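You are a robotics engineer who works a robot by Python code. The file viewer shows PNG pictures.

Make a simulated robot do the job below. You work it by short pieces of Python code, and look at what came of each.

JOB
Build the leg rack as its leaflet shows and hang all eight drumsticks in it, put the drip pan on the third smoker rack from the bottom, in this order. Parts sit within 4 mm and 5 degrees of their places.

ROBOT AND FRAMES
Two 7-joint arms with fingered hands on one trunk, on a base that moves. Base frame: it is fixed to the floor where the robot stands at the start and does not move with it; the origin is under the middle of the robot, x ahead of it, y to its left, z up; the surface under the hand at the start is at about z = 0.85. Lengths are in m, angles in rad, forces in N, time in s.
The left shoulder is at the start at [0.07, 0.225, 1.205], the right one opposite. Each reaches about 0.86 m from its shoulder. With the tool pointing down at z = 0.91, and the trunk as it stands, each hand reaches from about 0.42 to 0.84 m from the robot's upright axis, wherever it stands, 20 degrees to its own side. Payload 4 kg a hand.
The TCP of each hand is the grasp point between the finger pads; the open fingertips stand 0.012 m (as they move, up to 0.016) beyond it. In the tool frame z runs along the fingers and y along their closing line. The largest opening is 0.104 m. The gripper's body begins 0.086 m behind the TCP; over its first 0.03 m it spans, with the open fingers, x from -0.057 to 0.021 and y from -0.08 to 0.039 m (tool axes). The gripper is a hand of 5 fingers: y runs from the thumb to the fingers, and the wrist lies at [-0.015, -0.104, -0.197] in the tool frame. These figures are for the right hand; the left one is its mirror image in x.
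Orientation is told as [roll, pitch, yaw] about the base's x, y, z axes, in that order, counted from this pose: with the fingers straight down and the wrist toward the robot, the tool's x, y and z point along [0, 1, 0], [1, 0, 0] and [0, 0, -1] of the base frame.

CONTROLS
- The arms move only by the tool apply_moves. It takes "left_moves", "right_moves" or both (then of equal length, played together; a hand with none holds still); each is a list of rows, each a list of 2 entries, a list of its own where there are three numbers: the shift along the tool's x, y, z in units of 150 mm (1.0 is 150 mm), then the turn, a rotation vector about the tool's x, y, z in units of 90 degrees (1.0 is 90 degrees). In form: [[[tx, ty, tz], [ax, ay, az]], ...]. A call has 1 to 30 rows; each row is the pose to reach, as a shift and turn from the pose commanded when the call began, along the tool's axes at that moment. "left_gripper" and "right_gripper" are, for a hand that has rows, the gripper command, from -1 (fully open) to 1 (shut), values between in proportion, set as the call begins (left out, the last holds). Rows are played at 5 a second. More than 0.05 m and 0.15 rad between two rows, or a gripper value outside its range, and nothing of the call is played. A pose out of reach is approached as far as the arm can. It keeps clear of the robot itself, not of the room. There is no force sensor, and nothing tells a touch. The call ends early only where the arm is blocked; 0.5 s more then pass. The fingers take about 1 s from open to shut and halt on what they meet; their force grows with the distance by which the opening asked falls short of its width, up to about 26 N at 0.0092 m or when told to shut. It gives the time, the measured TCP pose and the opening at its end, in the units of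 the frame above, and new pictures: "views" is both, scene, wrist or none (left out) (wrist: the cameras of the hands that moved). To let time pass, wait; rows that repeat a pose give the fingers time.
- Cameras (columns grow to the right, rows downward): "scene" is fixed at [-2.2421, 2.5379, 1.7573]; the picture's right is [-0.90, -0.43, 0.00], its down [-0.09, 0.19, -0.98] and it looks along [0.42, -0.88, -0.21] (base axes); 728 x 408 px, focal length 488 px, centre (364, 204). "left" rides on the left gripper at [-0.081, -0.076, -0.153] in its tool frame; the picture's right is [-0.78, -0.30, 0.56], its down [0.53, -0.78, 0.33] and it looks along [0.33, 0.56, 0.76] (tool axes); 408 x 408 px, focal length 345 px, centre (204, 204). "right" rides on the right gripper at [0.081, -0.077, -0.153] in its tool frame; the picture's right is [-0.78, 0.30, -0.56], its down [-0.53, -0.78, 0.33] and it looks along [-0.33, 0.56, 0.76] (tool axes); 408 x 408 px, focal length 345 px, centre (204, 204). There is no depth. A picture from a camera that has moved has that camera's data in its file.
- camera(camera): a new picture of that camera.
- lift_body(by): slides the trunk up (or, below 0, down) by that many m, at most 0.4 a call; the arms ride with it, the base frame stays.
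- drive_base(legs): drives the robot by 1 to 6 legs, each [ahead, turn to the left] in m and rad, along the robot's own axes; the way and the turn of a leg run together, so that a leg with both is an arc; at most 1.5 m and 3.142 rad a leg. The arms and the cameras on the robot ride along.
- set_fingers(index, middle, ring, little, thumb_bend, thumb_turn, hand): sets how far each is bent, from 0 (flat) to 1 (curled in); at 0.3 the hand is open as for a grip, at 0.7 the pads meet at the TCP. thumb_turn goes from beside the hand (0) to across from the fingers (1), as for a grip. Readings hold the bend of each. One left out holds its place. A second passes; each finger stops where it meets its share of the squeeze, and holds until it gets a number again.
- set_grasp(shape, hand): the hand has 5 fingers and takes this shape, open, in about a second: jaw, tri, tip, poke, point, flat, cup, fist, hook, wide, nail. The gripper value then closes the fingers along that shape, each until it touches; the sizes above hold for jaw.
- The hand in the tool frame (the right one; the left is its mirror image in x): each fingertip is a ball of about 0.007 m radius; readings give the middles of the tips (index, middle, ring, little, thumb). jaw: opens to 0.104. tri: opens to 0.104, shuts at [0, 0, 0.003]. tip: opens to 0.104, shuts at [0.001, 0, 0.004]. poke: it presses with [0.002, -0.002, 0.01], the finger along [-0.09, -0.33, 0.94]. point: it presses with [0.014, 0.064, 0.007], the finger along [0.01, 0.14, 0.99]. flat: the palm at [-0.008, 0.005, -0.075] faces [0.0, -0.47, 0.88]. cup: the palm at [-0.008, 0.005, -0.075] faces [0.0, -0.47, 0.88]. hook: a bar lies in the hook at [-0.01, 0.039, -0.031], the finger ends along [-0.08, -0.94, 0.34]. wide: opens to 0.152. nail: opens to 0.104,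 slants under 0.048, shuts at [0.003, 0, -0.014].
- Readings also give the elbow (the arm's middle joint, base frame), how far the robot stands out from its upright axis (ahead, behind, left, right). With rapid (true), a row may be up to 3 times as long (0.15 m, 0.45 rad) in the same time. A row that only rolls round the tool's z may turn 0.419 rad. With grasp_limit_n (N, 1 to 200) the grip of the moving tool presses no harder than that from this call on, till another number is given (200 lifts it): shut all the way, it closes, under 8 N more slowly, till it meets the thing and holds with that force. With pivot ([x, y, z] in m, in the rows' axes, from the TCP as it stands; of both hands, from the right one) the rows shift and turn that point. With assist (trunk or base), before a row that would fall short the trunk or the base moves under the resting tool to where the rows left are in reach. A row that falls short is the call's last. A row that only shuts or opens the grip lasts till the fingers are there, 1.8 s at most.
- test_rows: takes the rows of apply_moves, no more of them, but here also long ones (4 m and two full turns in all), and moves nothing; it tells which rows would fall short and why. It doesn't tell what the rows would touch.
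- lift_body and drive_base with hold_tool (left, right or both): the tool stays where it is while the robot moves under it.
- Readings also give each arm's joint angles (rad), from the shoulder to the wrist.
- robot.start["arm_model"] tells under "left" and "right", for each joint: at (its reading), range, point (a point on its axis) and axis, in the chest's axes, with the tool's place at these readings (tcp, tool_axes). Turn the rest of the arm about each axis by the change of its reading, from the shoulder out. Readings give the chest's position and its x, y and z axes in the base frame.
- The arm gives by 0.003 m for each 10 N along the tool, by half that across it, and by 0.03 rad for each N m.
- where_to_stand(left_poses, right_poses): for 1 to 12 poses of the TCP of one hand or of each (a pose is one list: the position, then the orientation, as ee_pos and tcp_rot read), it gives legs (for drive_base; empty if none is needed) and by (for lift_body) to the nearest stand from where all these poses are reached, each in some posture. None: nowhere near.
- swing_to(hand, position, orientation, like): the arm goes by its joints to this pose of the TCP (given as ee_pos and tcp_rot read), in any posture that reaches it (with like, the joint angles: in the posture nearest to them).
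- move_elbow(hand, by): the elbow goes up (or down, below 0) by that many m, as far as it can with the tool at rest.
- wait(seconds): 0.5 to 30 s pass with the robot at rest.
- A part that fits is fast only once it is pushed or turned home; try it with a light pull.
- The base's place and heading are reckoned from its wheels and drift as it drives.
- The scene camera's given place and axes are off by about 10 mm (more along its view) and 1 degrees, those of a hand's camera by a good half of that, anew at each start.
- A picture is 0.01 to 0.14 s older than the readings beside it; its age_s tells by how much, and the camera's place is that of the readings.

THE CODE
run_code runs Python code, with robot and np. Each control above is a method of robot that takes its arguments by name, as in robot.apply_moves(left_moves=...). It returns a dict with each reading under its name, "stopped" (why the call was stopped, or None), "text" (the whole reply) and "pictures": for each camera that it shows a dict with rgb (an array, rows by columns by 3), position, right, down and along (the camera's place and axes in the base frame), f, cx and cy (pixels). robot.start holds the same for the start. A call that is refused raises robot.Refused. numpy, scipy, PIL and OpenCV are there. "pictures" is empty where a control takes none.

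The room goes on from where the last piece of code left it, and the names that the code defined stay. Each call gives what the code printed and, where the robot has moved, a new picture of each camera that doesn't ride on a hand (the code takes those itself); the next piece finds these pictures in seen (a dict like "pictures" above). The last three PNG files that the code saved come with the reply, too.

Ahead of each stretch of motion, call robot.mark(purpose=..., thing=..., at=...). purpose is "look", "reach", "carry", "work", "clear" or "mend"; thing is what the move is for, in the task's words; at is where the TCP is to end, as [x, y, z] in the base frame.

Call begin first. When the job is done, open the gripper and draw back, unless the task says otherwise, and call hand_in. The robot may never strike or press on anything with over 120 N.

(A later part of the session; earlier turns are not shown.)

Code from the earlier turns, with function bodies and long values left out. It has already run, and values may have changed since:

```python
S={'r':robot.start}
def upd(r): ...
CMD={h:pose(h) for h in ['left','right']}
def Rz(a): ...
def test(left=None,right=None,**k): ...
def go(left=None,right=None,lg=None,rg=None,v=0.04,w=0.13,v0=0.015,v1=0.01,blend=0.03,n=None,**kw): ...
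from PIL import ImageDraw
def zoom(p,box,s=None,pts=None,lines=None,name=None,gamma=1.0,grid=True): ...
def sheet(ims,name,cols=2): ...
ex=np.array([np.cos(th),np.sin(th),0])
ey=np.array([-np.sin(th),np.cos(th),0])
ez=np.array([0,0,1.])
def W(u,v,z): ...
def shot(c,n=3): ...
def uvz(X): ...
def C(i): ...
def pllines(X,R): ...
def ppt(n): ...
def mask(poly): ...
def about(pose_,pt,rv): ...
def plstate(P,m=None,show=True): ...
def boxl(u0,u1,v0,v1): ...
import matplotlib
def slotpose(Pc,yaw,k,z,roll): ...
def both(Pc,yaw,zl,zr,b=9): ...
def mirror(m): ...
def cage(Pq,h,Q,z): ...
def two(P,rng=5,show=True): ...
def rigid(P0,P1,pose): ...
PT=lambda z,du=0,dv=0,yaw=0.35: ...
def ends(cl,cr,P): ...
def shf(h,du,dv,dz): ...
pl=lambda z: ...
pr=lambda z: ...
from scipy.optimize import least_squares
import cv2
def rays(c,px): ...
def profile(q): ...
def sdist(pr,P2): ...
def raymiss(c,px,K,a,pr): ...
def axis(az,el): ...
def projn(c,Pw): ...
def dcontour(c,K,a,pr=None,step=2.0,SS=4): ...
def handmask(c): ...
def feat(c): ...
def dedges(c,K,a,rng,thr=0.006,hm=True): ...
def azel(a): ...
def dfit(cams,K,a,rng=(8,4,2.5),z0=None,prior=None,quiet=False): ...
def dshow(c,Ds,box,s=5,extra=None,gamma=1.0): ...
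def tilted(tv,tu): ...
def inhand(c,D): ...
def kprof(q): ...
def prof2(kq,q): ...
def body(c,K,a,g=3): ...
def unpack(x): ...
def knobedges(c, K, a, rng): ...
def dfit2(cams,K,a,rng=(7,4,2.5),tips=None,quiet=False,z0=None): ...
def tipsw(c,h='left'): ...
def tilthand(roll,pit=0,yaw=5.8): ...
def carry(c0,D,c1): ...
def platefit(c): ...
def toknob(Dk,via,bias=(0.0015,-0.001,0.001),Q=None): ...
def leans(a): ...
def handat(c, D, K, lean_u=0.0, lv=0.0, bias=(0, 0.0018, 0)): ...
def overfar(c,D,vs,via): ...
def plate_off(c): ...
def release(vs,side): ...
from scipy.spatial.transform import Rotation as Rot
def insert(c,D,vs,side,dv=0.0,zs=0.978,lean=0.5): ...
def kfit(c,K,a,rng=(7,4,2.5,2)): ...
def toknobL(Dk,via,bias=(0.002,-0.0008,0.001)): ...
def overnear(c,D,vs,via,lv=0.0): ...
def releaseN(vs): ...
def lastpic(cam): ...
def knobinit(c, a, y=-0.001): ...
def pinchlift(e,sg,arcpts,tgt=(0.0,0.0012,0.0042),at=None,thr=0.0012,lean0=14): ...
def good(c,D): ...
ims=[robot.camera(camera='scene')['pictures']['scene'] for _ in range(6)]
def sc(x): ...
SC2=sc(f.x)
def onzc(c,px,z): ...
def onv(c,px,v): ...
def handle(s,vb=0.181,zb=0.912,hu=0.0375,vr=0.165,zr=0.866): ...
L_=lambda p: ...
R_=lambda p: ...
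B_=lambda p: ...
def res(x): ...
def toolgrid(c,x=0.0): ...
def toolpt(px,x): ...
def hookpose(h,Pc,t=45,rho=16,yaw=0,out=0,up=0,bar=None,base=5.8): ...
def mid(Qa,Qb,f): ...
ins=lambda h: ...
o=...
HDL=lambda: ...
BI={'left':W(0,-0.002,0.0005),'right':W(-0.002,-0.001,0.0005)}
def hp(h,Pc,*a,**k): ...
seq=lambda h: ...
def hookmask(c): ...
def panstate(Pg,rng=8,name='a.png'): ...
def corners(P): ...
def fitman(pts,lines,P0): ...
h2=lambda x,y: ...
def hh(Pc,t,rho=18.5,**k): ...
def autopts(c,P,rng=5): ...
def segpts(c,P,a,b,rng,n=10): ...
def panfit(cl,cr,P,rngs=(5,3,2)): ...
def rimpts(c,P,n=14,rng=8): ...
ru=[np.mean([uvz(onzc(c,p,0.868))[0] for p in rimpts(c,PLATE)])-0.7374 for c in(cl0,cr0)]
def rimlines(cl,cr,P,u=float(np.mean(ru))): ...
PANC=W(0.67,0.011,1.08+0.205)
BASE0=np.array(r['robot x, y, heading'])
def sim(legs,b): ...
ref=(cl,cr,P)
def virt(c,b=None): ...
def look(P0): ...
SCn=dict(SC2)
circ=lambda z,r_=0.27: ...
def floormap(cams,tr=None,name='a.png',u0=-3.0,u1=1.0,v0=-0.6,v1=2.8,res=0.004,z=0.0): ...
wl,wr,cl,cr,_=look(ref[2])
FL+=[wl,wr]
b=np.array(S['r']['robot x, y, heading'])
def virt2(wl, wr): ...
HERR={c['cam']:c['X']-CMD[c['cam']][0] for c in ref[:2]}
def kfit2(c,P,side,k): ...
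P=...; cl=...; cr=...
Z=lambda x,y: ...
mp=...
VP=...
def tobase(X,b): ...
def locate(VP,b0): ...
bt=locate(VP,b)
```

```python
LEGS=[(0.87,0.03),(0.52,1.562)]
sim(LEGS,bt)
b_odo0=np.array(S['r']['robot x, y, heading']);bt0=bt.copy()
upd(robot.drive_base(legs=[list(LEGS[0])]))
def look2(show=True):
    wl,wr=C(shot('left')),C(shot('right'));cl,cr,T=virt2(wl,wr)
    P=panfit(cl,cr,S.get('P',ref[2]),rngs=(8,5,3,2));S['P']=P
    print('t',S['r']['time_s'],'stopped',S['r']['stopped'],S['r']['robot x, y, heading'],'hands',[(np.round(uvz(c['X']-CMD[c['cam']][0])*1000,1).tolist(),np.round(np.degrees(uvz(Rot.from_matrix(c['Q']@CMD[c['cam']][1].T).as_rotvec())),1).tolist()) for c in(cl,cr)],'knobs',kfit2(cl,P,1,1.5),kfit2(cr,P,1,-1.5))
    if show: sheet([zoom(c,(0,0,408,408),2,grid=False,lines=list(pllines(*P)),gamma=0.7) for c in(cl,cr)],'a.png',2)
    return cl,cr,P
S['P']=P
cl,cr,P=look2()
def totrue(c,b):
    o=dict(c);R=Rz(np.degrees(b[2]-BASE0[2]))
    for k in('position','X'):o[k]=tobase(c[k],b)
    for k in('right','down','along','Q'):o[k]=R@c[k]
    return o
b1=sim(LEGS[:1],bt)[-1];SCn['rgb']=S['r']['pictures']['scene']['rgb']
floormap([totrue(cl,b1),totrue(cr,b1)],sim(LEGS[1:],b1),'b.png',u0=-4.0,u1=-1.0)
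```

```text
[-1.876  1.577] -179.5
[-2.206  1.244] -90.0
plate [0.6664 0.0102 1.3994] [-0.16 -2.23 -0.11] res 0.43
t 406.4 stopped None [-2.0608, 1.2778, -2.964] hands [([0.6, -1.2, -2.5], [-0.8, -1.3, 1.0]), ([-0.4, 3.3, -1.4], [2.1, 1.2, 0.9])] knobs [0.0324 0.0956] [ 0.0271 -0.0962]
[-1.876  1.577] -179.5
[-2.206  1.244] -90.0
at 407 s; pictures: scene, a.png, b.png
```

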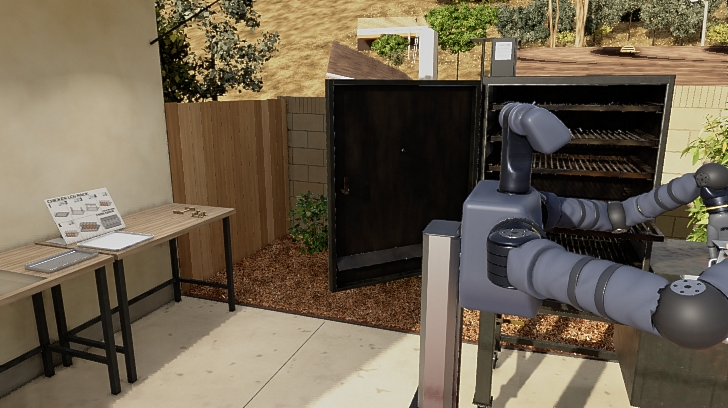

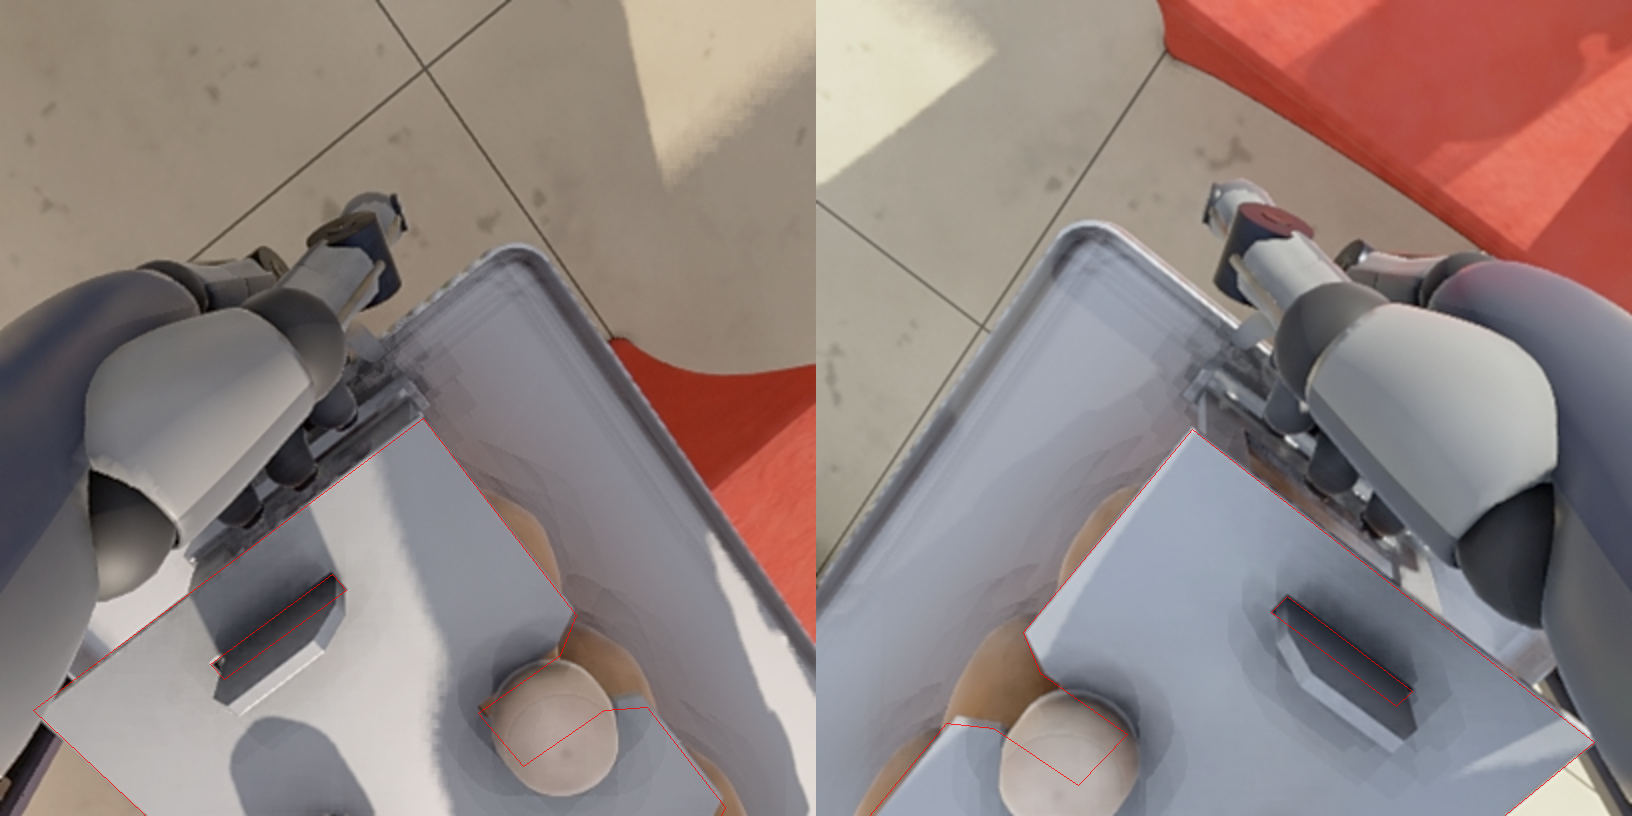

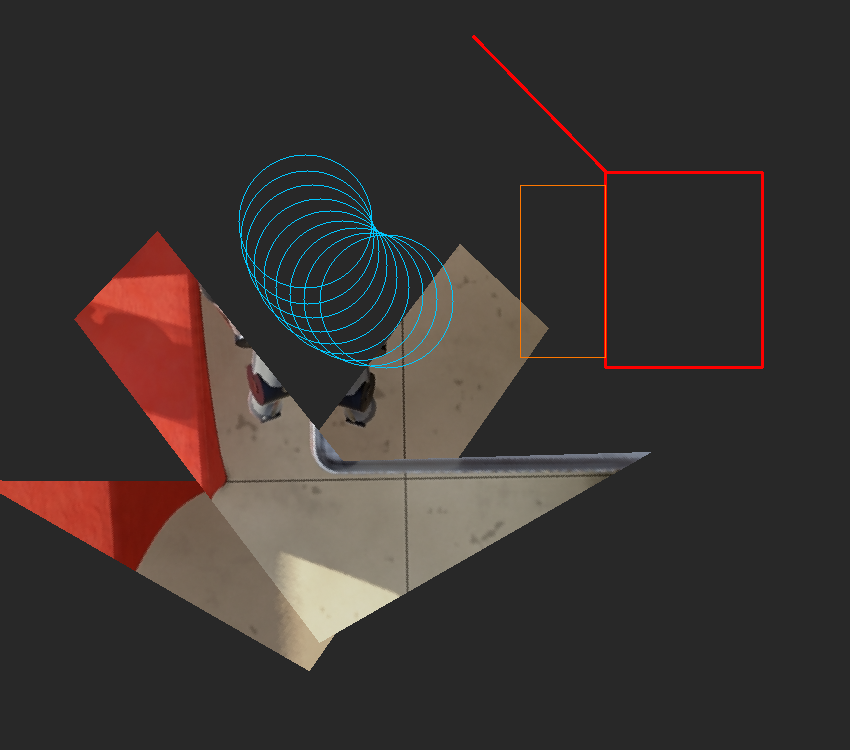

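```python
sim([(0.52,1.57)],b1)
robot.mark(purpose='carry',thing='drip pan with the leg rack, to the third smoker rack',at=[-2.27,0.44,1.35])
r=upd(robot.drive_base(legs=[[0.52,1.57]]))
print(r['text'][:1500])
cl,cr,P=look2()
```

```text
[-2.205  1.243] -89.6
time_s: 440.2
left_ee_pos: [-2.0532, 0.3661, 1.3498]
left_tcp_rot: [-0.461, 0.816, -0.112]
left_gripper_width: 0.0307
left_shape: hook
left_bend: [0.69, 0.74, 0.74, 0.73, 0.8, 0.13]
left_fingertips: [[-0.0073, 0.0279, -0.0205], [0.0097, 0.0191, -0.0219], [0.0278, 0.0151, -0.0254], [0.0464, 0.0163, -0.0348], [-0.0467, 0.049, -0.042]]
left_joint angles: [1.328, 0.663, -0.853, 1.714, 1.323, -1.782, 2.433]
left_elbow: [-1.8361, 0.6782, 1.3783]
right_ee_pos: [-2.3166, 0.3088, 1.3484]
right_tcp_rot: [0.407, 0.852, -2.611]
right_gripper_width: 0.03
right_shape: hook
right_bend: [0.71, 0.74, 0.74, 0.72, 0.78, 0.14]
right_fingertips: [[0.0076, 0.0266, -0.0221], [-0.0101, 0.0183, -0.022], [-0.0283, 0.0149, -0.0268], [-0.046, 0.0159, -0.0348], [0.0481, 0.0492, -0.0417]]
right_joint angles: [1.646, 0.794, -1.312, 1.698, -1.538, 1.515, -0.674]
right_elbow: [-2.6819, 0.4969, 1.454]
trunk travel left (down, up): [-0.923, 0.017]
robot x, y, heading: [-2.3171, 0.9077, -1.339]
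stands out: [0.647, 0.27, 0.498, 0.521]
chest position: [-2.3165, 0.9021, 1.4287]
chest axes: [[0.2298, -0.9732, -0.0039], [0.9732, 0.2298, -0.0005], [0.0013, -0.0037, 1.0]]
cut short: leg 1
plate [0.6659 0.0098 1.3986] [ 0.78 -2.41 -0.17] res 0.53
t 440.2 stopped None [-2.3171, 0.9077, -1.339] hands [([0.7, -0.1, -0.7], [-0.8, -1.4, 0.4]), ([-0.4, 2.2, -1.2], [2.1, 1.1, 0.4])] knobs [0.0317 0.0975] [ 0.0272 -0.096 ]
at 440 s; pictures: scene, a.png
```

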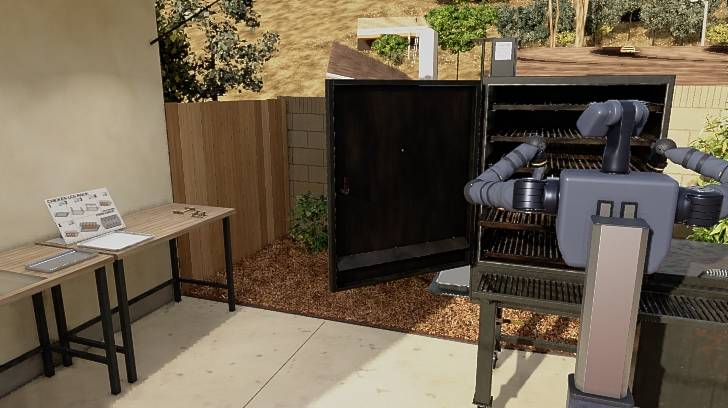

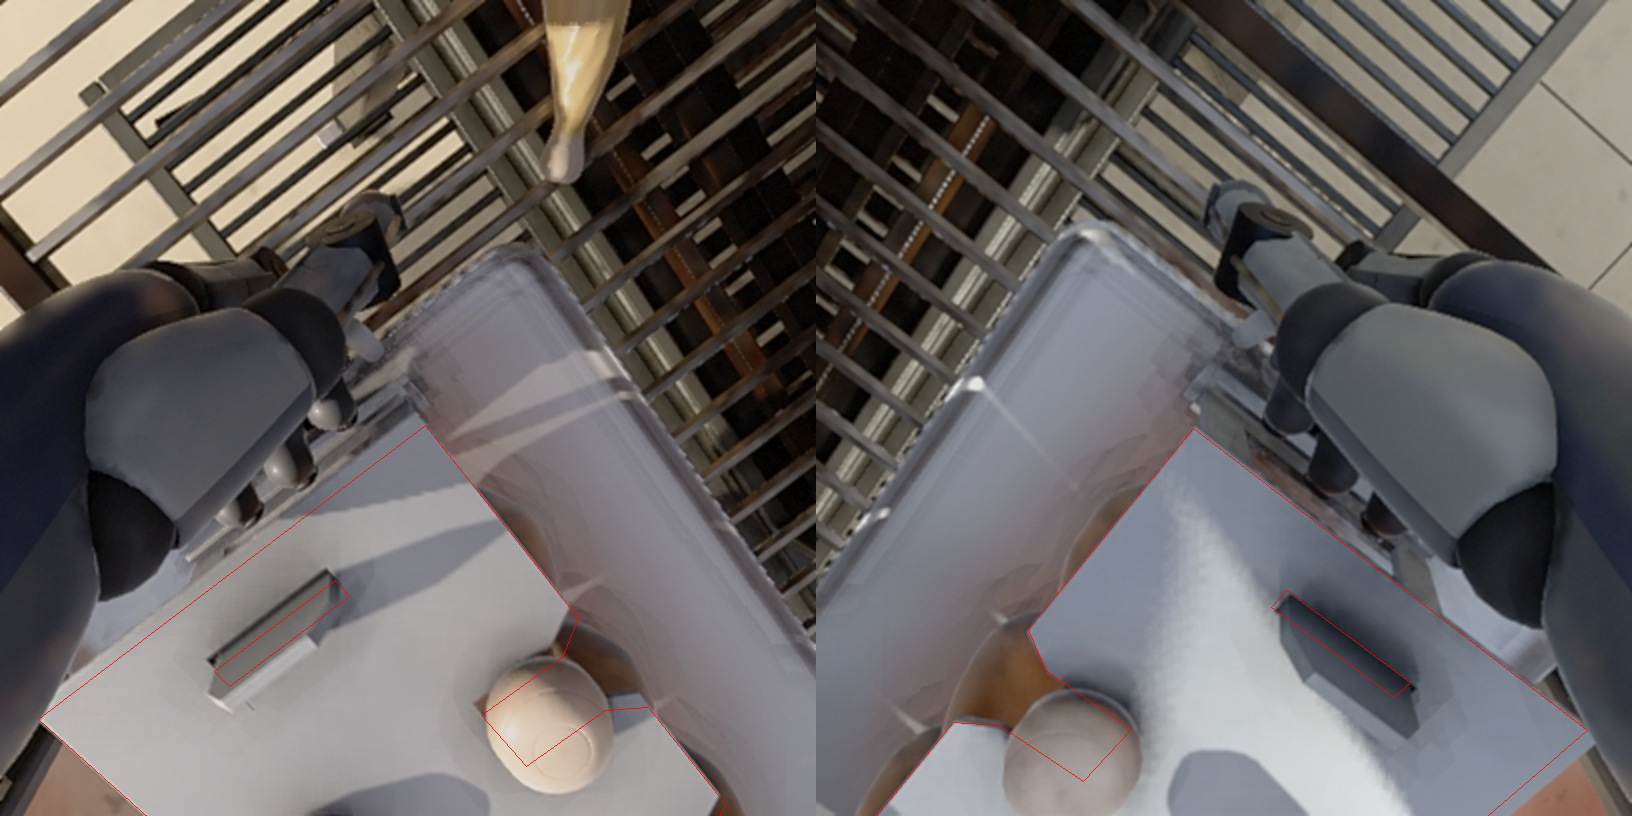

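```python
print(r['text'][-400:]); print({k:v for k,v in r.items() if k not in('text','pictures') and not k.startswith(('left','right'))})
sc=shot('scene')
from PIL import Image
im=Image.fromarray(sc['rgb']).crop((440,40,728,408)).resize((288*4,368*4),Image.LANCZOS)
a=np.array(im).astype(float)/255
Image.fromarray((a**0.65*255).astype(np.uint8)).save('b.png')
sheet([zoom(c,(0,0,408,408),2,grid=True,gamma=0.6) for c in(cl,cr)],'a.png',2)
print(cl['position'],uvz(cl['position']),uvz(cr['position']))
```

```text
417]]
right_joint angles: [1.646, 0.794, -1.312, 1.698, -1.538, 1.515, -0.674]
right_elbow: [-2.6819, 0.4969, 1.454]
trunk travel left (down, up): [-0.923, 0.017]
robot x, y, heading: [-2.3171, 0.9077, -1.339]
stands out: [0.647, 0.27, 0.498, 0.521]
chest position: [-2.3165, 0.9021, 1.4287]
chest axes: [[0.2298, -0.9732, -0.0039], [0.9732, 0.2298, -0.0005], [0.0013, -0.0037, 1.0]]
cut short: leg 1
{'stopped': None, 'time_s': 440.2, 'trunk travel left (down, up)': [-0.923, 0.017], 'robot x, y, heading': [-2.3171, 0.9077, -1.339], 'stands out': [0.647, 0.27, 0.498, 0.521], 'chest position': [-2.3165, 0.9021, 1.4287], 'chest axes': [[0.2298, -0.9732, -0.0039], [0.9732, 0.2298, -0.0005], [0.0013, -0.0037, 1.0]], 'cut short': 'leg 1'}
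[0.6952 0.2806 1.5325] [0.72   0.2089 1.5325] [ 0.7237 -0.1923  1.5186]
at 441 s; pictures: b.png, a.png
```

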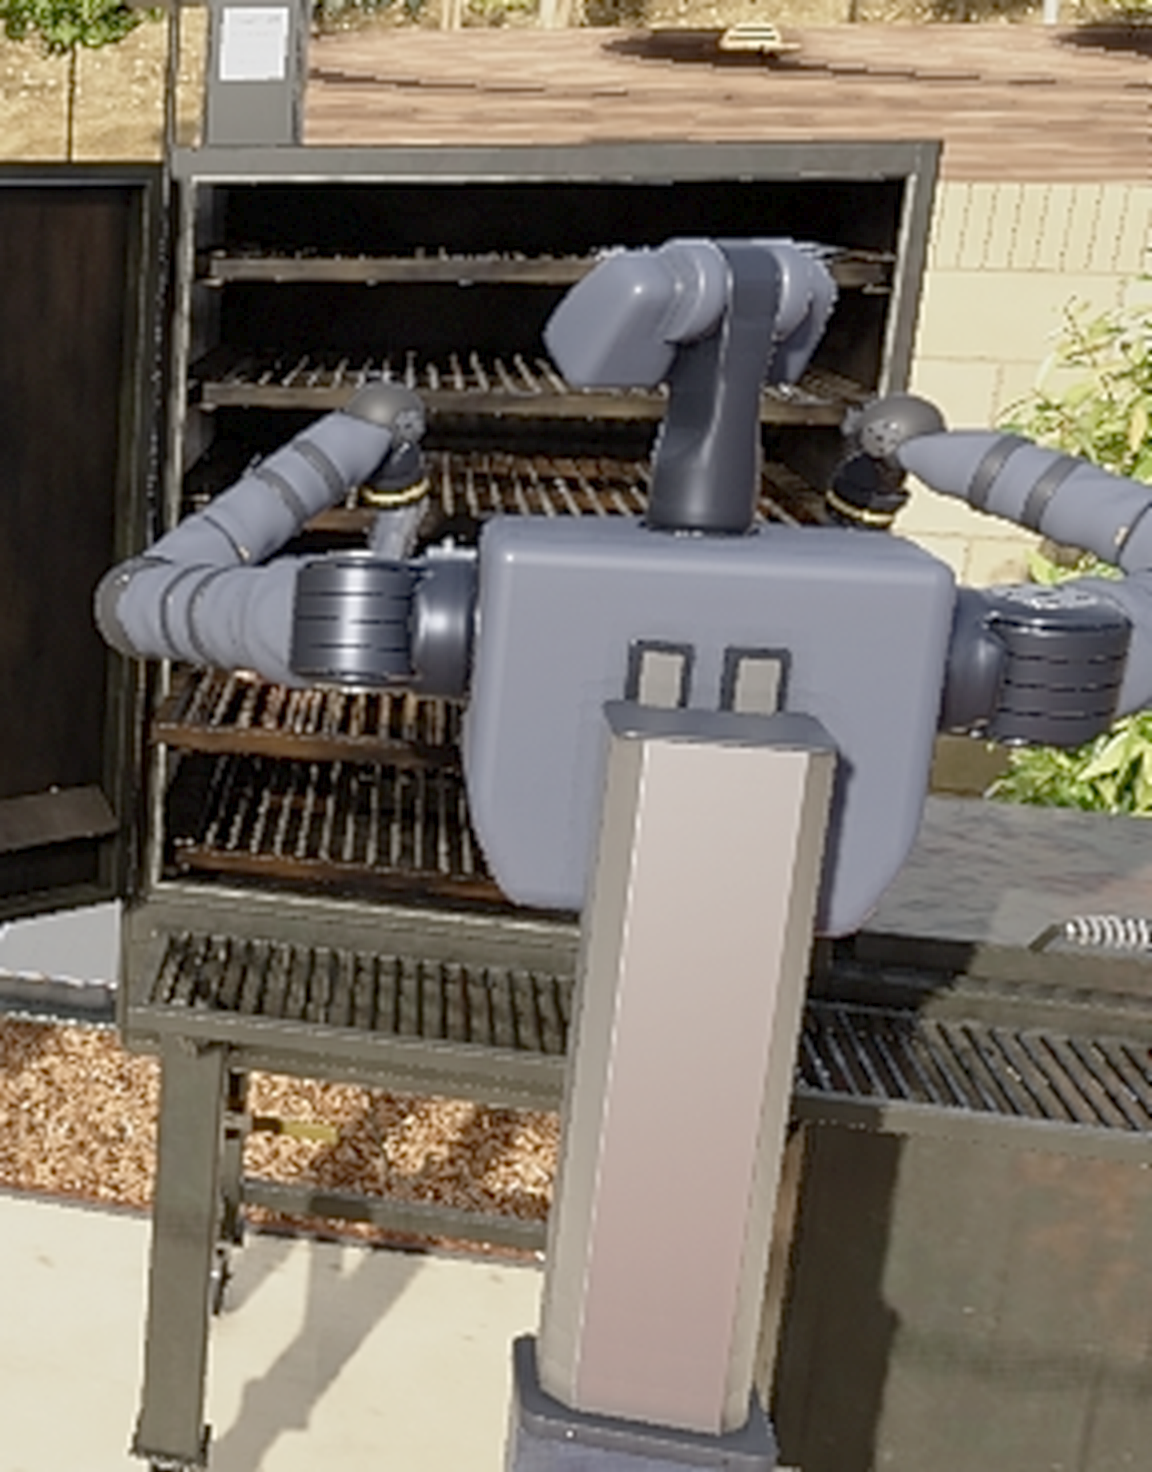

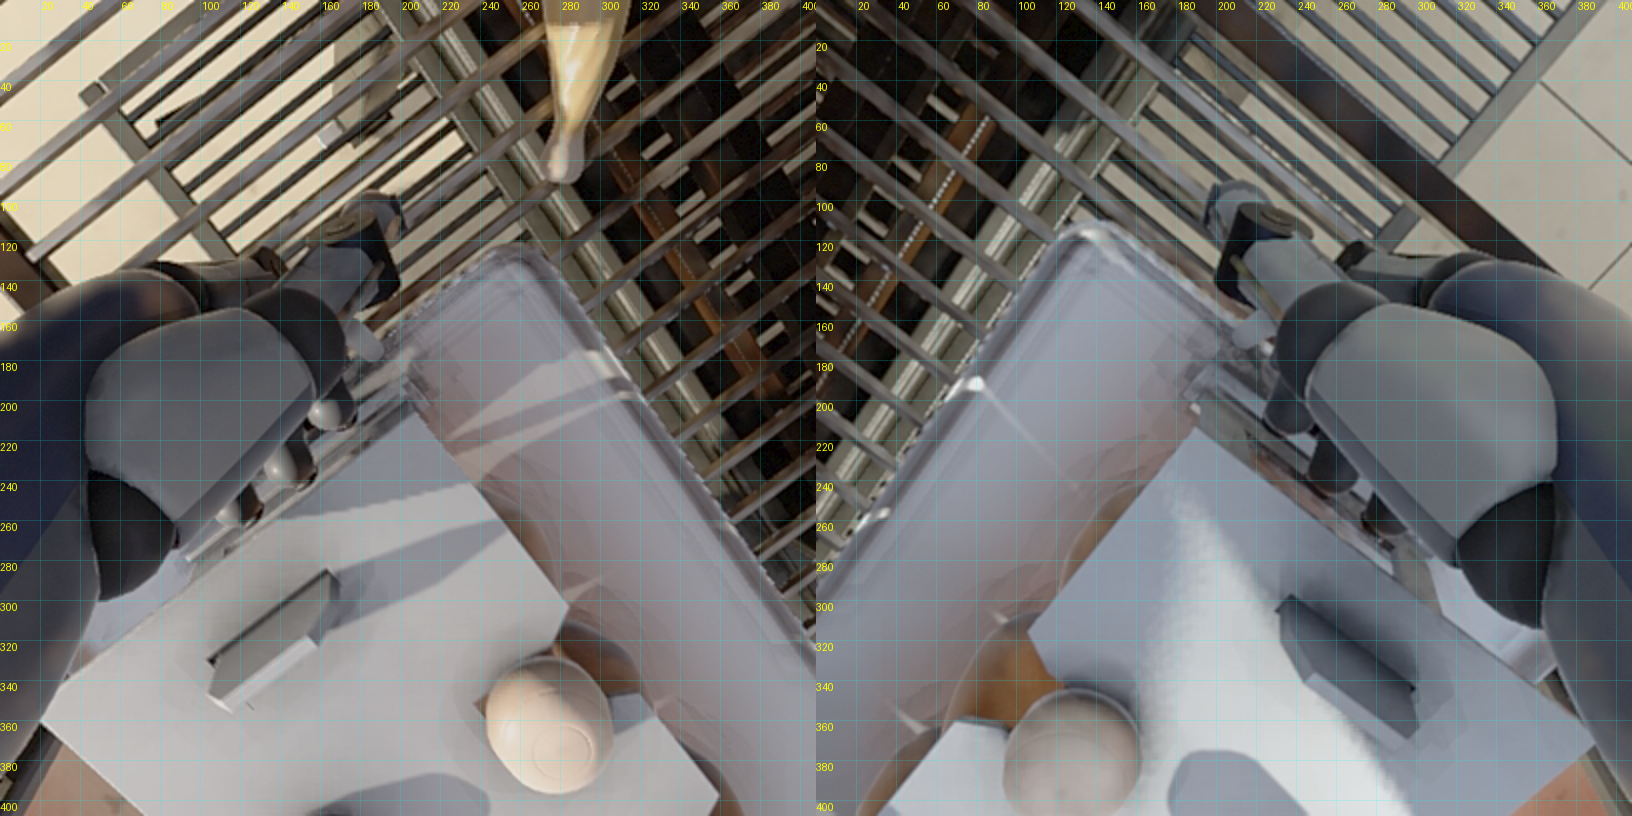

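```python
def rect(cams,z,u0=0.45,u1=1.05,v0=-0.5,v1=0.55,res=0.0007,name=None,gamma=0.7,lines=(),mask=False):
    vs_,us_=np.meshgrid(np.arange(v1,v0,-res),np.arange(u1,u0,-res))
    Pw=us_[...,None]*ex+vs_[...,None]*ey+z*ez;im=np.zeros(Pw.shape,np.uint8)+30
    for c in cams:
        d=Pw-c['position'];zz=d@c['along'];x=c['cx']+c['f']*(d@c['right'])/zz;y=c['cy']+c['f']*(d@c['down'])/zz
        H,Wd=c['rgb'].shape[:2];ok=(zz>0)&(x>0)&(x<Wd-1)&(y>0)&(y<H-1)
        if len(cams)==2: ok&=(vs_>0.011) if c['cam']=='left' else (vs_<=0.011)
        w=cv2.remap((255*(c['rgb']/255.)**gamma).astype(np.uint8),(x-0.5).astype(np.float32),(y-0.5).astype(np.float32),cv2.INTER_CUBIC)
        im[ok]=w[ok]
    pim=Image.fromarray(im);d=ImageDraw.Draw(pim,'RGBA');T=lambda u,v:((v1-v)/res,(u1-u)/res)
    for u in np.arange(np.ceil(u0/0.05)*0.05,u1,0.05): d.line([T(u,v0),T(u,v1)],fill=(0,255,255,50));d.text((2,T(u,0)[1]),'%.2f'%u,fill=(255,255,0))
    for v in np.arange(np.ceil(v0/0.05)*0.05,v1,0.05): d.line([T(u0,v),T(u1,v)],fill=(0,255,255,50));d.text((T(0,v)[0]+2,2),'%.2f'%v,fill=(255,255,0))
    for L in lines: d.line([T(*p[:2]) for p in L],fill=(255,0,0,220))
    if name:pim.save(name)
    return pim
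rect([cl,cr],1.20,name='a.png',u0=0.45,u1=1.1,v0=-0.55,v1=0.6,res=0.0006)
A1=(cl,cr,P)
```

```text
at 441 s; pictures: a.png
```

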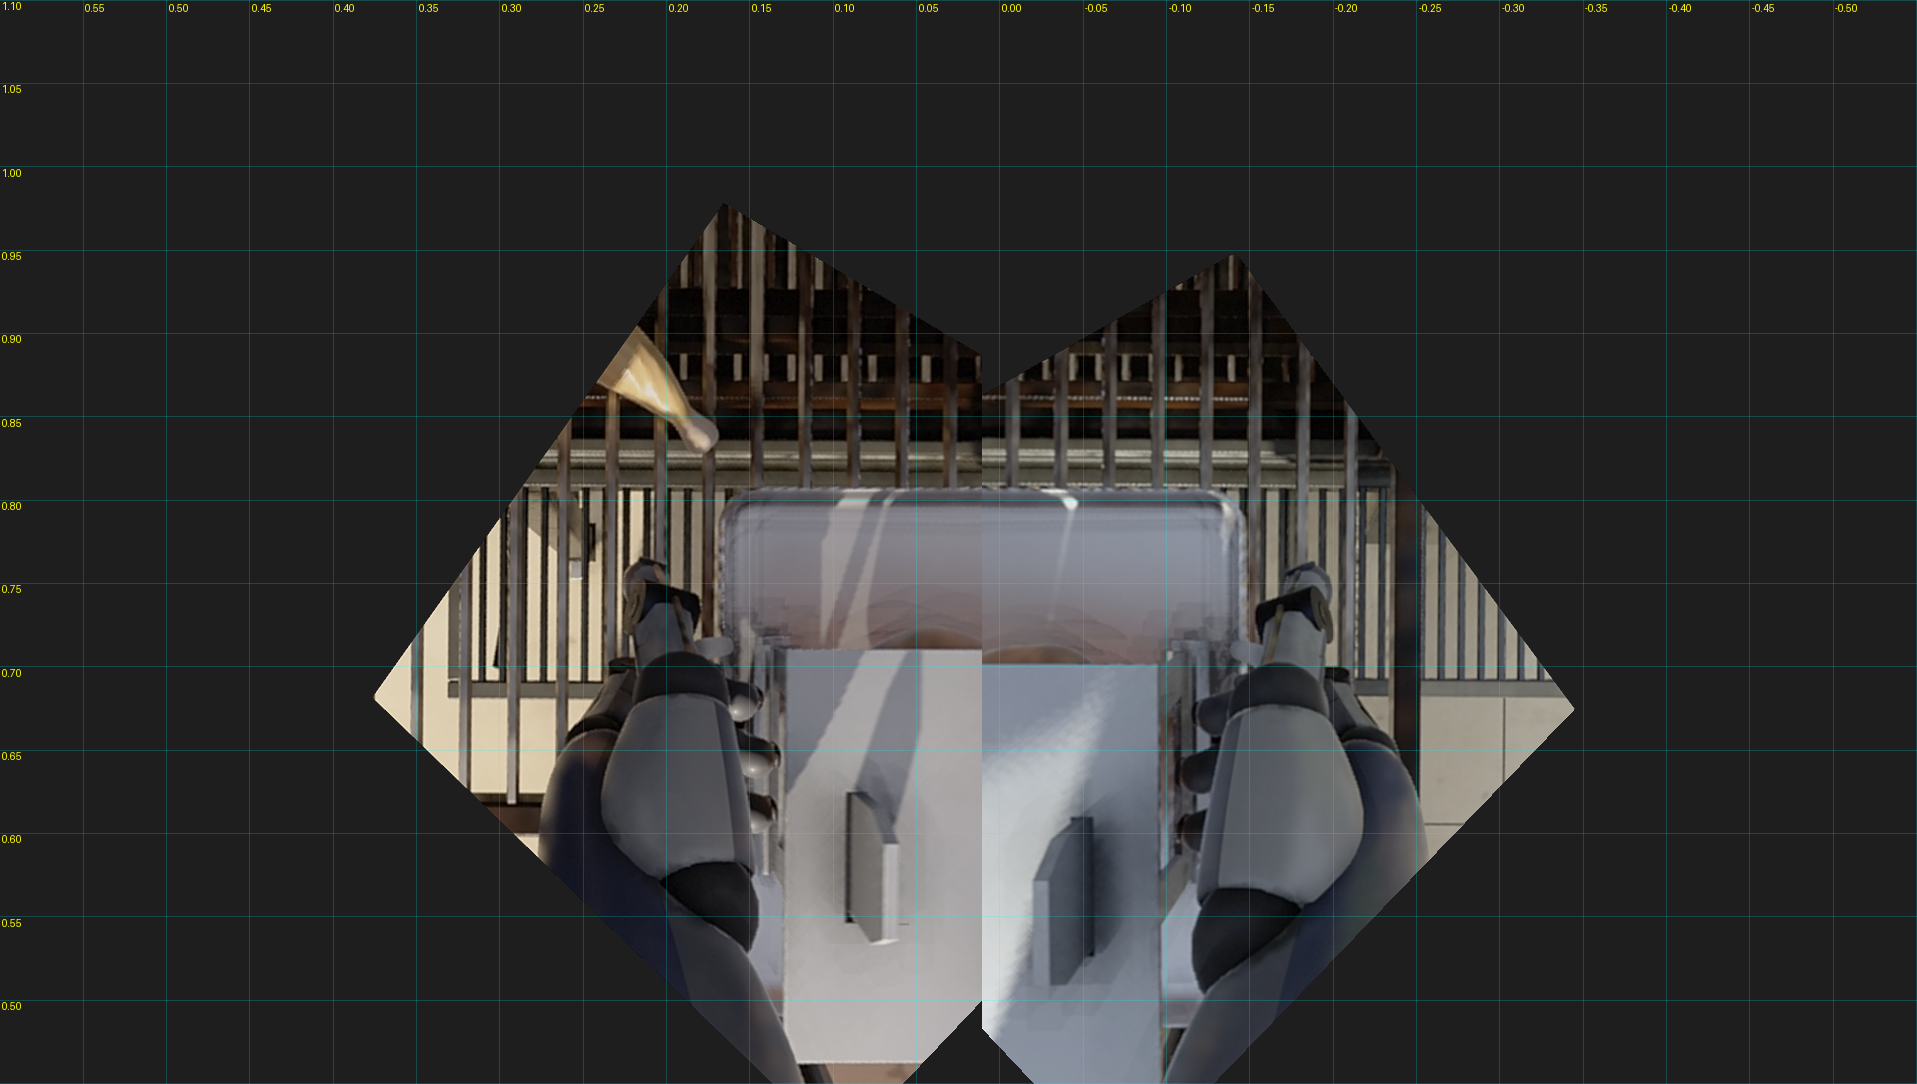

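```python
print(BI,HERR)
H0=hh(PANC,49,rho=16.3)
for h in('left','right'):
    print(h,uvz(CMD[h][0]-H0[h][0]),np.degrees(Rot.from_matrix(CMD[h][1]@H0[h][1].T).as_rotvec()))
for c in(cl,cr):
    h=c['cam'];print(h,[np.round(uvz(c['X']+c['Q']@np.array(t)-PANC),3).tolist() for t in r[h+'_fingertips']])
for z in(1.27,1.19):
    T=hh(W(0.74,-0.04,z),49,rho=14.3);print(z,test([T['left']],[T['right']]))
```

```text
{'left': array([ 0.0002, -0.002 ,  0.0005]), 'right': array([-0.0019, -0.0012,  0.0005])} {'left': array([0.0006, 0.0001, 0.0003]), 'right': array([-0.0006,  0.002 , -0.0012])}
left [0. 0. 0.] [0. 0. 0.]
right [0. 0. 0.] [0. 0. 0.]
left [[0.028, 0.168, 0.06], [0.01, 0.164, 0.062], [-0.009, 0.164, 0.061], [-0.029, 0.171, 0.061], [0.066, 0.199, 0.07]]
right [[0.025, -0.17, 0.06], [0.006, -0.164, 0.062], [-0.013, -0.166, 0.062], [-0.031, -0.172, 0.062], [0.065, -0.199, 0.065]]
1.27 every row is in reach
1.19 every row is in reach
at 441 s; pictures: scene
```

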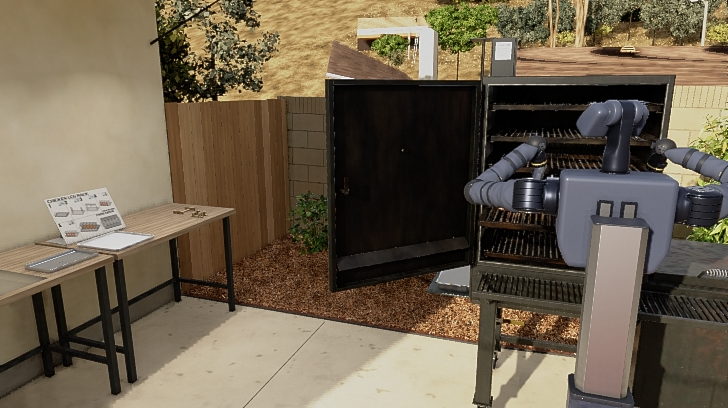

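```python
PT=W(0.74,-0.04,1.265)
def hl(Pc,t=49,rho=14.3,dzl=-0.002,dzr=0.002,**k):
    T=hh(Pc,t,rho=rho,**k);return {'left':(T['left'][0]+dzl*ez,T['left'][1]),'right':(T['right'][0]+dzr*ez,T['right'][1])}
T=hl(PT)
robot.mark(purpose='carry',thing='drip pan with the leg rack, onto the third smoker rack',at=[-2.08,0.29,1.33])
r=go(left=[T['left']],right=[T['right']],v=0.008,v0=0.003,v1=0.003,w=0.02)
S['P']=(S['P'][0]+PT-PANC,Rot.from_rotvec(np.radians(2.0)*ey).as_matrix()@S['P'][1]) if isinstance(S['P'],tuple) else [S['P'][0]+PT-PANC,Rot.from_rotvec(np.radians(2.0)*ey).as_matrix()@S['P'][1]]
cl,cr,P=look2();A2=(cl,cr,P)
rect([cl,cr],1.20,name='b.png',u0=0.5,u1=1.1,v0=-0.5,v1=0.45,res=0.0005)
```

```text
left t=444.2 [-2.089   0.2856  1.3297] err mm [-2834.2   114.6     1.5] deg [ -1.6  -0.8 -82.8] w 0.0307 q [ 1.39  0.43 -0.93  1.35  1.22 -1.71  2.32] elb [-1.89  0.62  1.38]
right t=444.2 [-2.3508  0.2303  1.3291] err mm [-3121.6   330.7    -3.1] deg [  2.4  -0.2 -82.9] w 0.03 q [ 1.61  0.73 -1.32  1.35 -1.54  1.52 -0.96] elb [-2.66  0.49  1.44]
plate [ 0.7379 -0.0411  1.3799] [ 0.07  0.08 -0.1 ] res 0.56
t 444.2 stopped None [-2.3172, 0.908, -1.339] hands [([0.6, -1.3, 1.3], [-0.8, -1.5, 0.5]), ([-0.4, 3.5, -3.5], [1.9, 1.2, 0.4])] knobs [0.0316 0.0948] [ 0.0274 -0.097 ]
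at 444 s; pictures: scene, a.png, b.png
```

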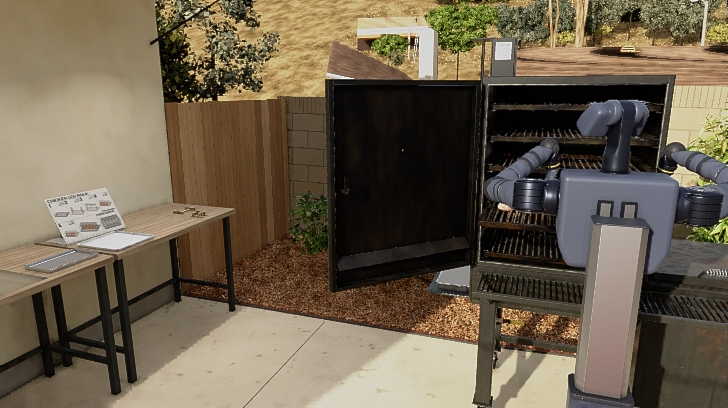

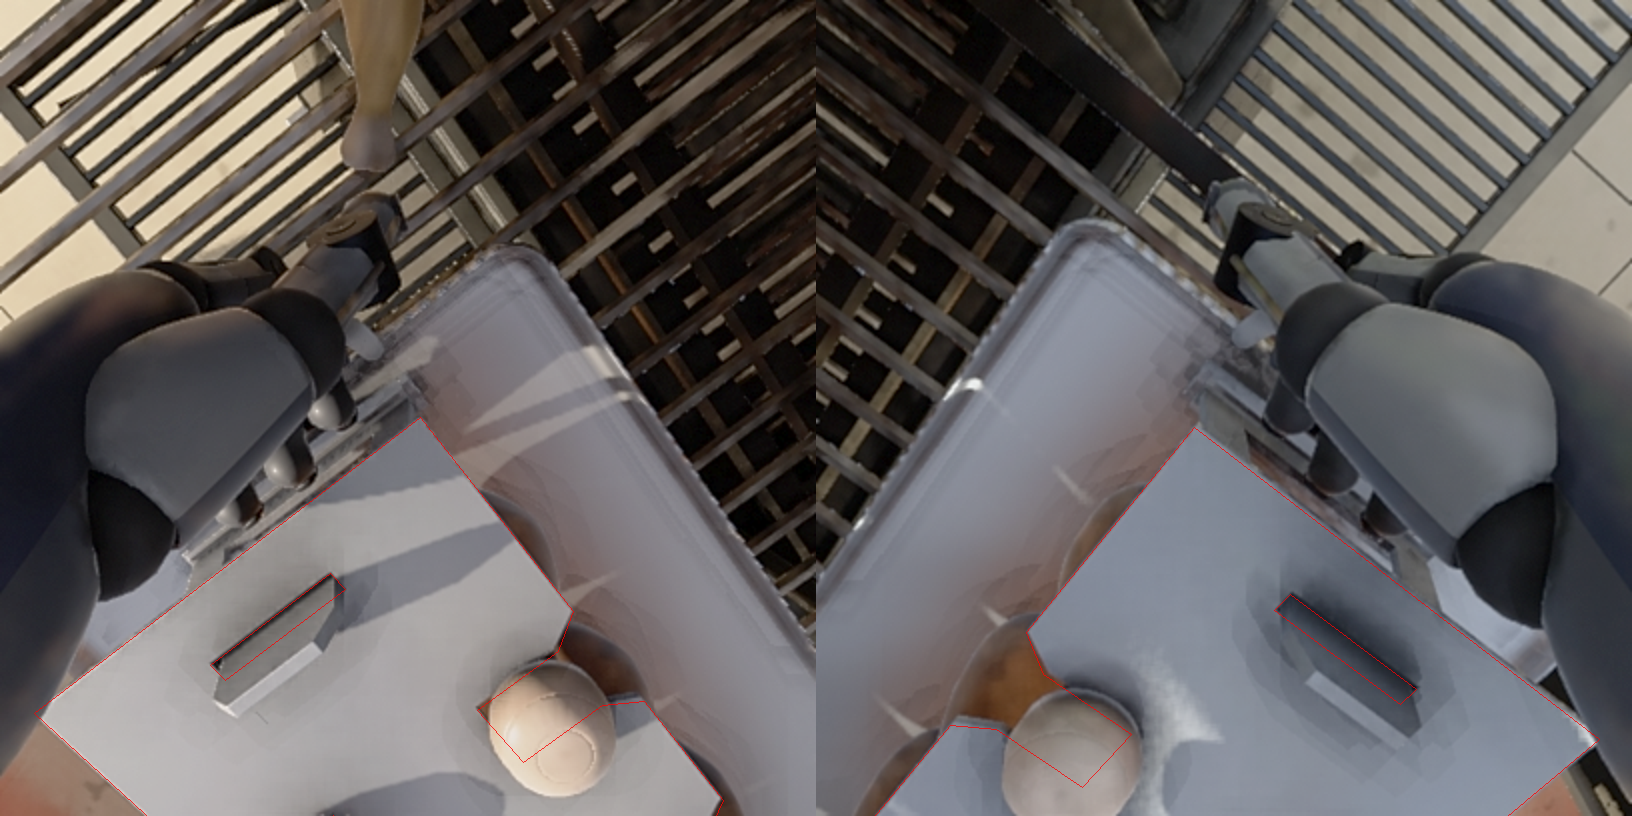

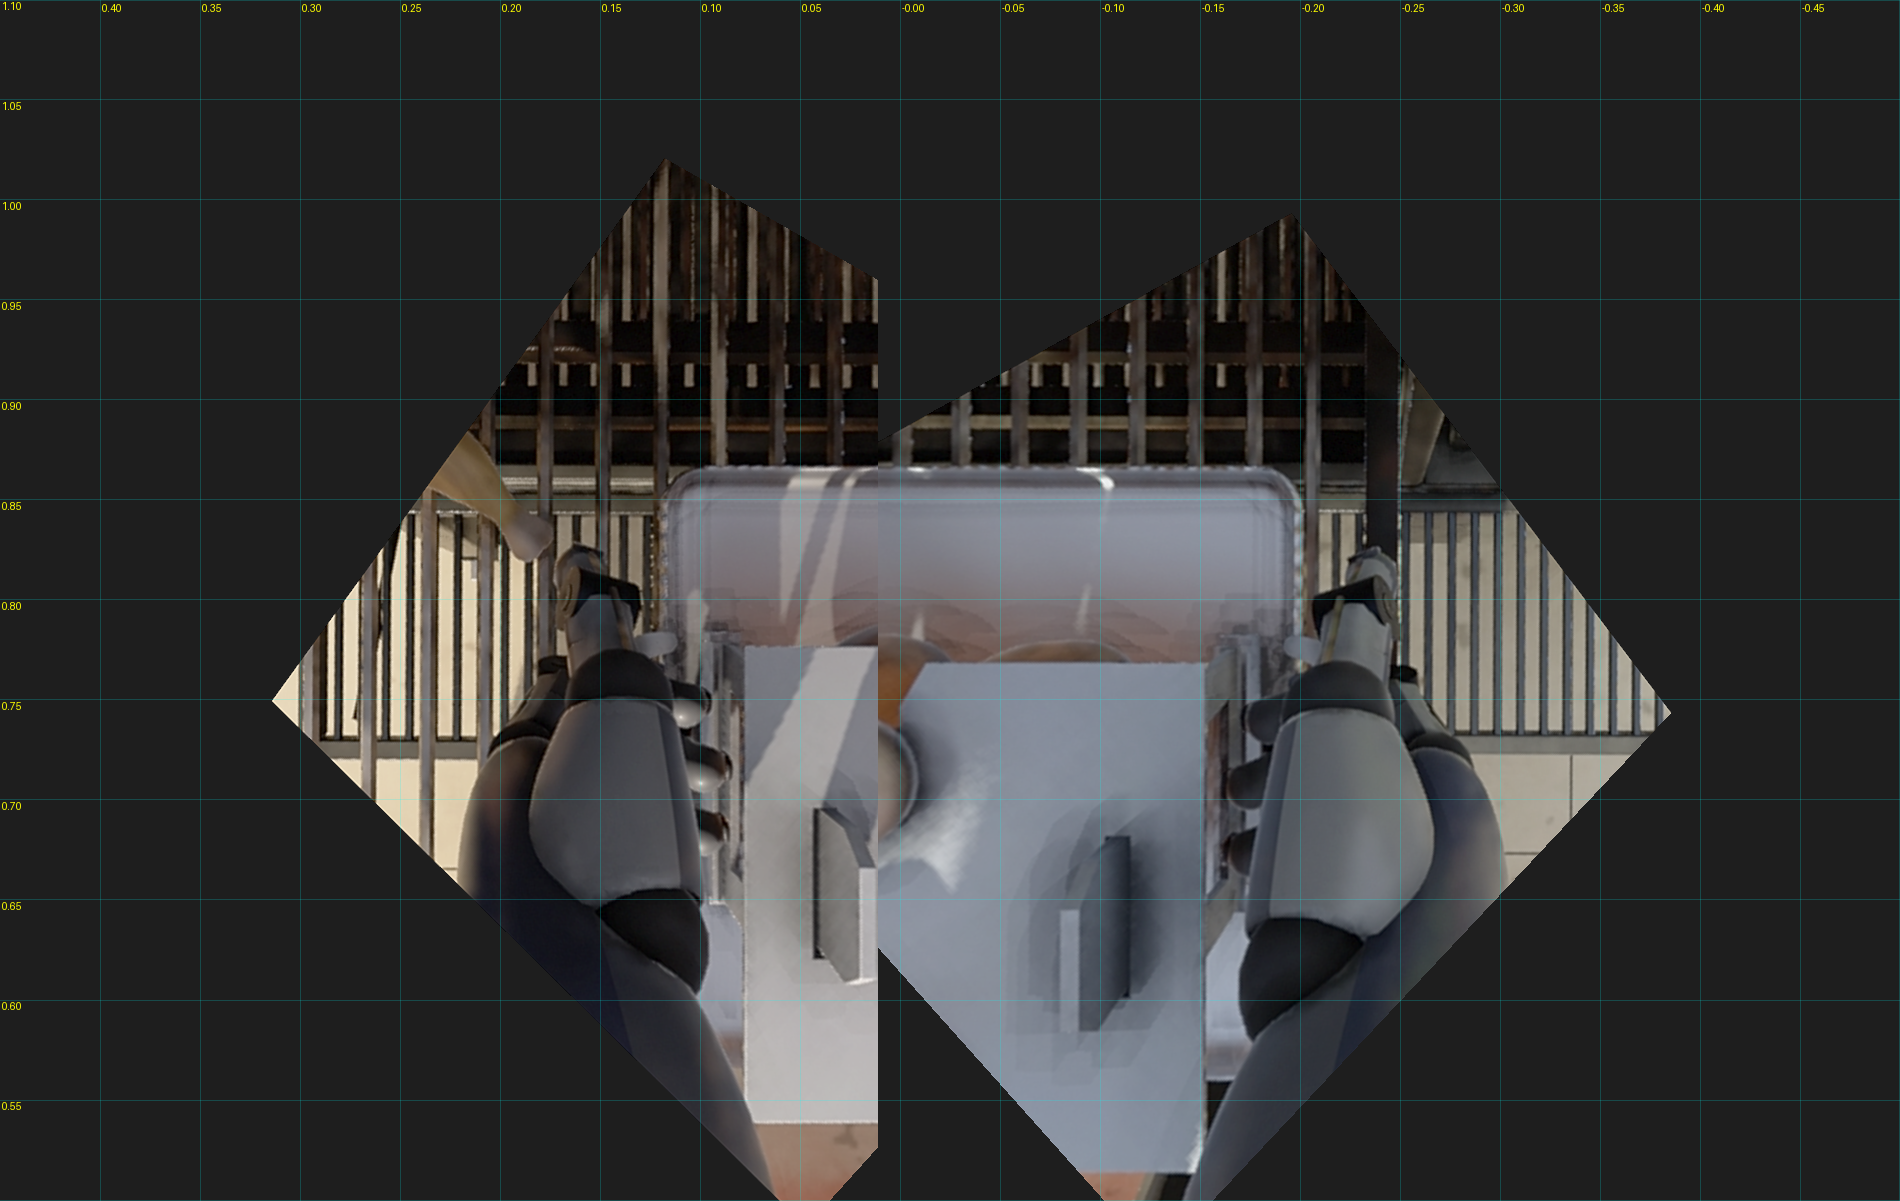

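```python
import matplotlib
matplotlib.use('Agg');import matplotlib.pyplot as plt
def prof(c,z,u0,u1,vs):
    us=np.linspace(u0,u1,12);Pw=us[:,None,None]*ex+vs[None,:,None]*ey+z*ez
    d=Pw-c['position'];zz=d@c['along'];x=c['cx']+c['f']*(d@c['right'])/zz;y=c['cy']+c['f']*(d@c['down'])/zz
    g=(c['rgb'].astype(np.float32)/255).mean(2)
    w=cv2.remap(g,(x-0.5).astype(np.float32),(y-0.5).astype(np.float32),cv2.INTER_CUBIC);ok=(x>1)&(x<407)&(y>1)&(y<407)
    w[~ok]=np.nan;return w.mean(0)
ims=[]
for A,(ua,ub) in((A1,(0.80,0.95)),(A2,(0.85,1.0))):
    for c in A[:2]:
        ims.append(rect([c],1.22,u0=ua,u1=ub,v0=-0.30,v1=0.30,res=0.00032,gamma=0.5))
Wd=ims[0].width;o=Image.new('RGB',(Wd,sum(i.height for i in ims)));y=0
for i in ims:o.paste(i,(0,y));y+=i.height
o.save('a.png');print([uvz(c['position']) for A in(A1,A2) for c in A[:2]])
```

```text
Traceback (most recent call last):
  File "code180", line 1, in <module>
    import matplotlib
ModuleNotFoundError: No module named 'matplotlib'
at 444 s; pictures: none, as the robot has not moved
```

```python
def prof(c,z,u0,u1,vs):
    us=np.linspace(u0,u1,12);Pw=us[:,None,None]*ex+vs[None,:,None]*ey+z*ez
    d=Pw-c['position'];zz=d@c['along'];x=c['cx']+c['f']*(d@c['right'])/zz;y=c['cy']+c['f']*(d@c['down'])/zz
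    g=(c['rgb'].astype(np.float32)/255).mean(2)
    w=cv2.remap(g,(x-0.5).astype(np.float32),(y-0.5).astype(np.float32),cv2.INTER_CUBIC);ok=(x>1)&(x<407)&(y>1)&(y<407)
    w[~ok]=np.nan;return w.mean(0)
ims=[]
for A,(ua,ub) in((A1,(0.80,0.93)),(A2,(0.84,0.97))):
    for c in A[:2]:
        ims.append(rect([c],1.22,u0=ua,u1=ub,v0=-0.30,v1=0.30,res=0.00032,gamma=0.5))
Wd=ims[0].width;o=Image.new('RGB',(Wd,sum(i.height for i in ims)));y=0
for i in ims:o.paste(i,(0,y));y+=i.height
o.save('a.png');print([uvz(c['position']) for A in(A1,A2) for c in A[:2]])
```

```text
[array([0.72  , 0.2089, 1.5325]), array([ 0.7237, -0.1923,  1.5186]), array([0.7964, 0.1567, 1.5107]), array([ 0.8   , -0.2414,  1.4964])]
at 444 s; pictures: a.png
```

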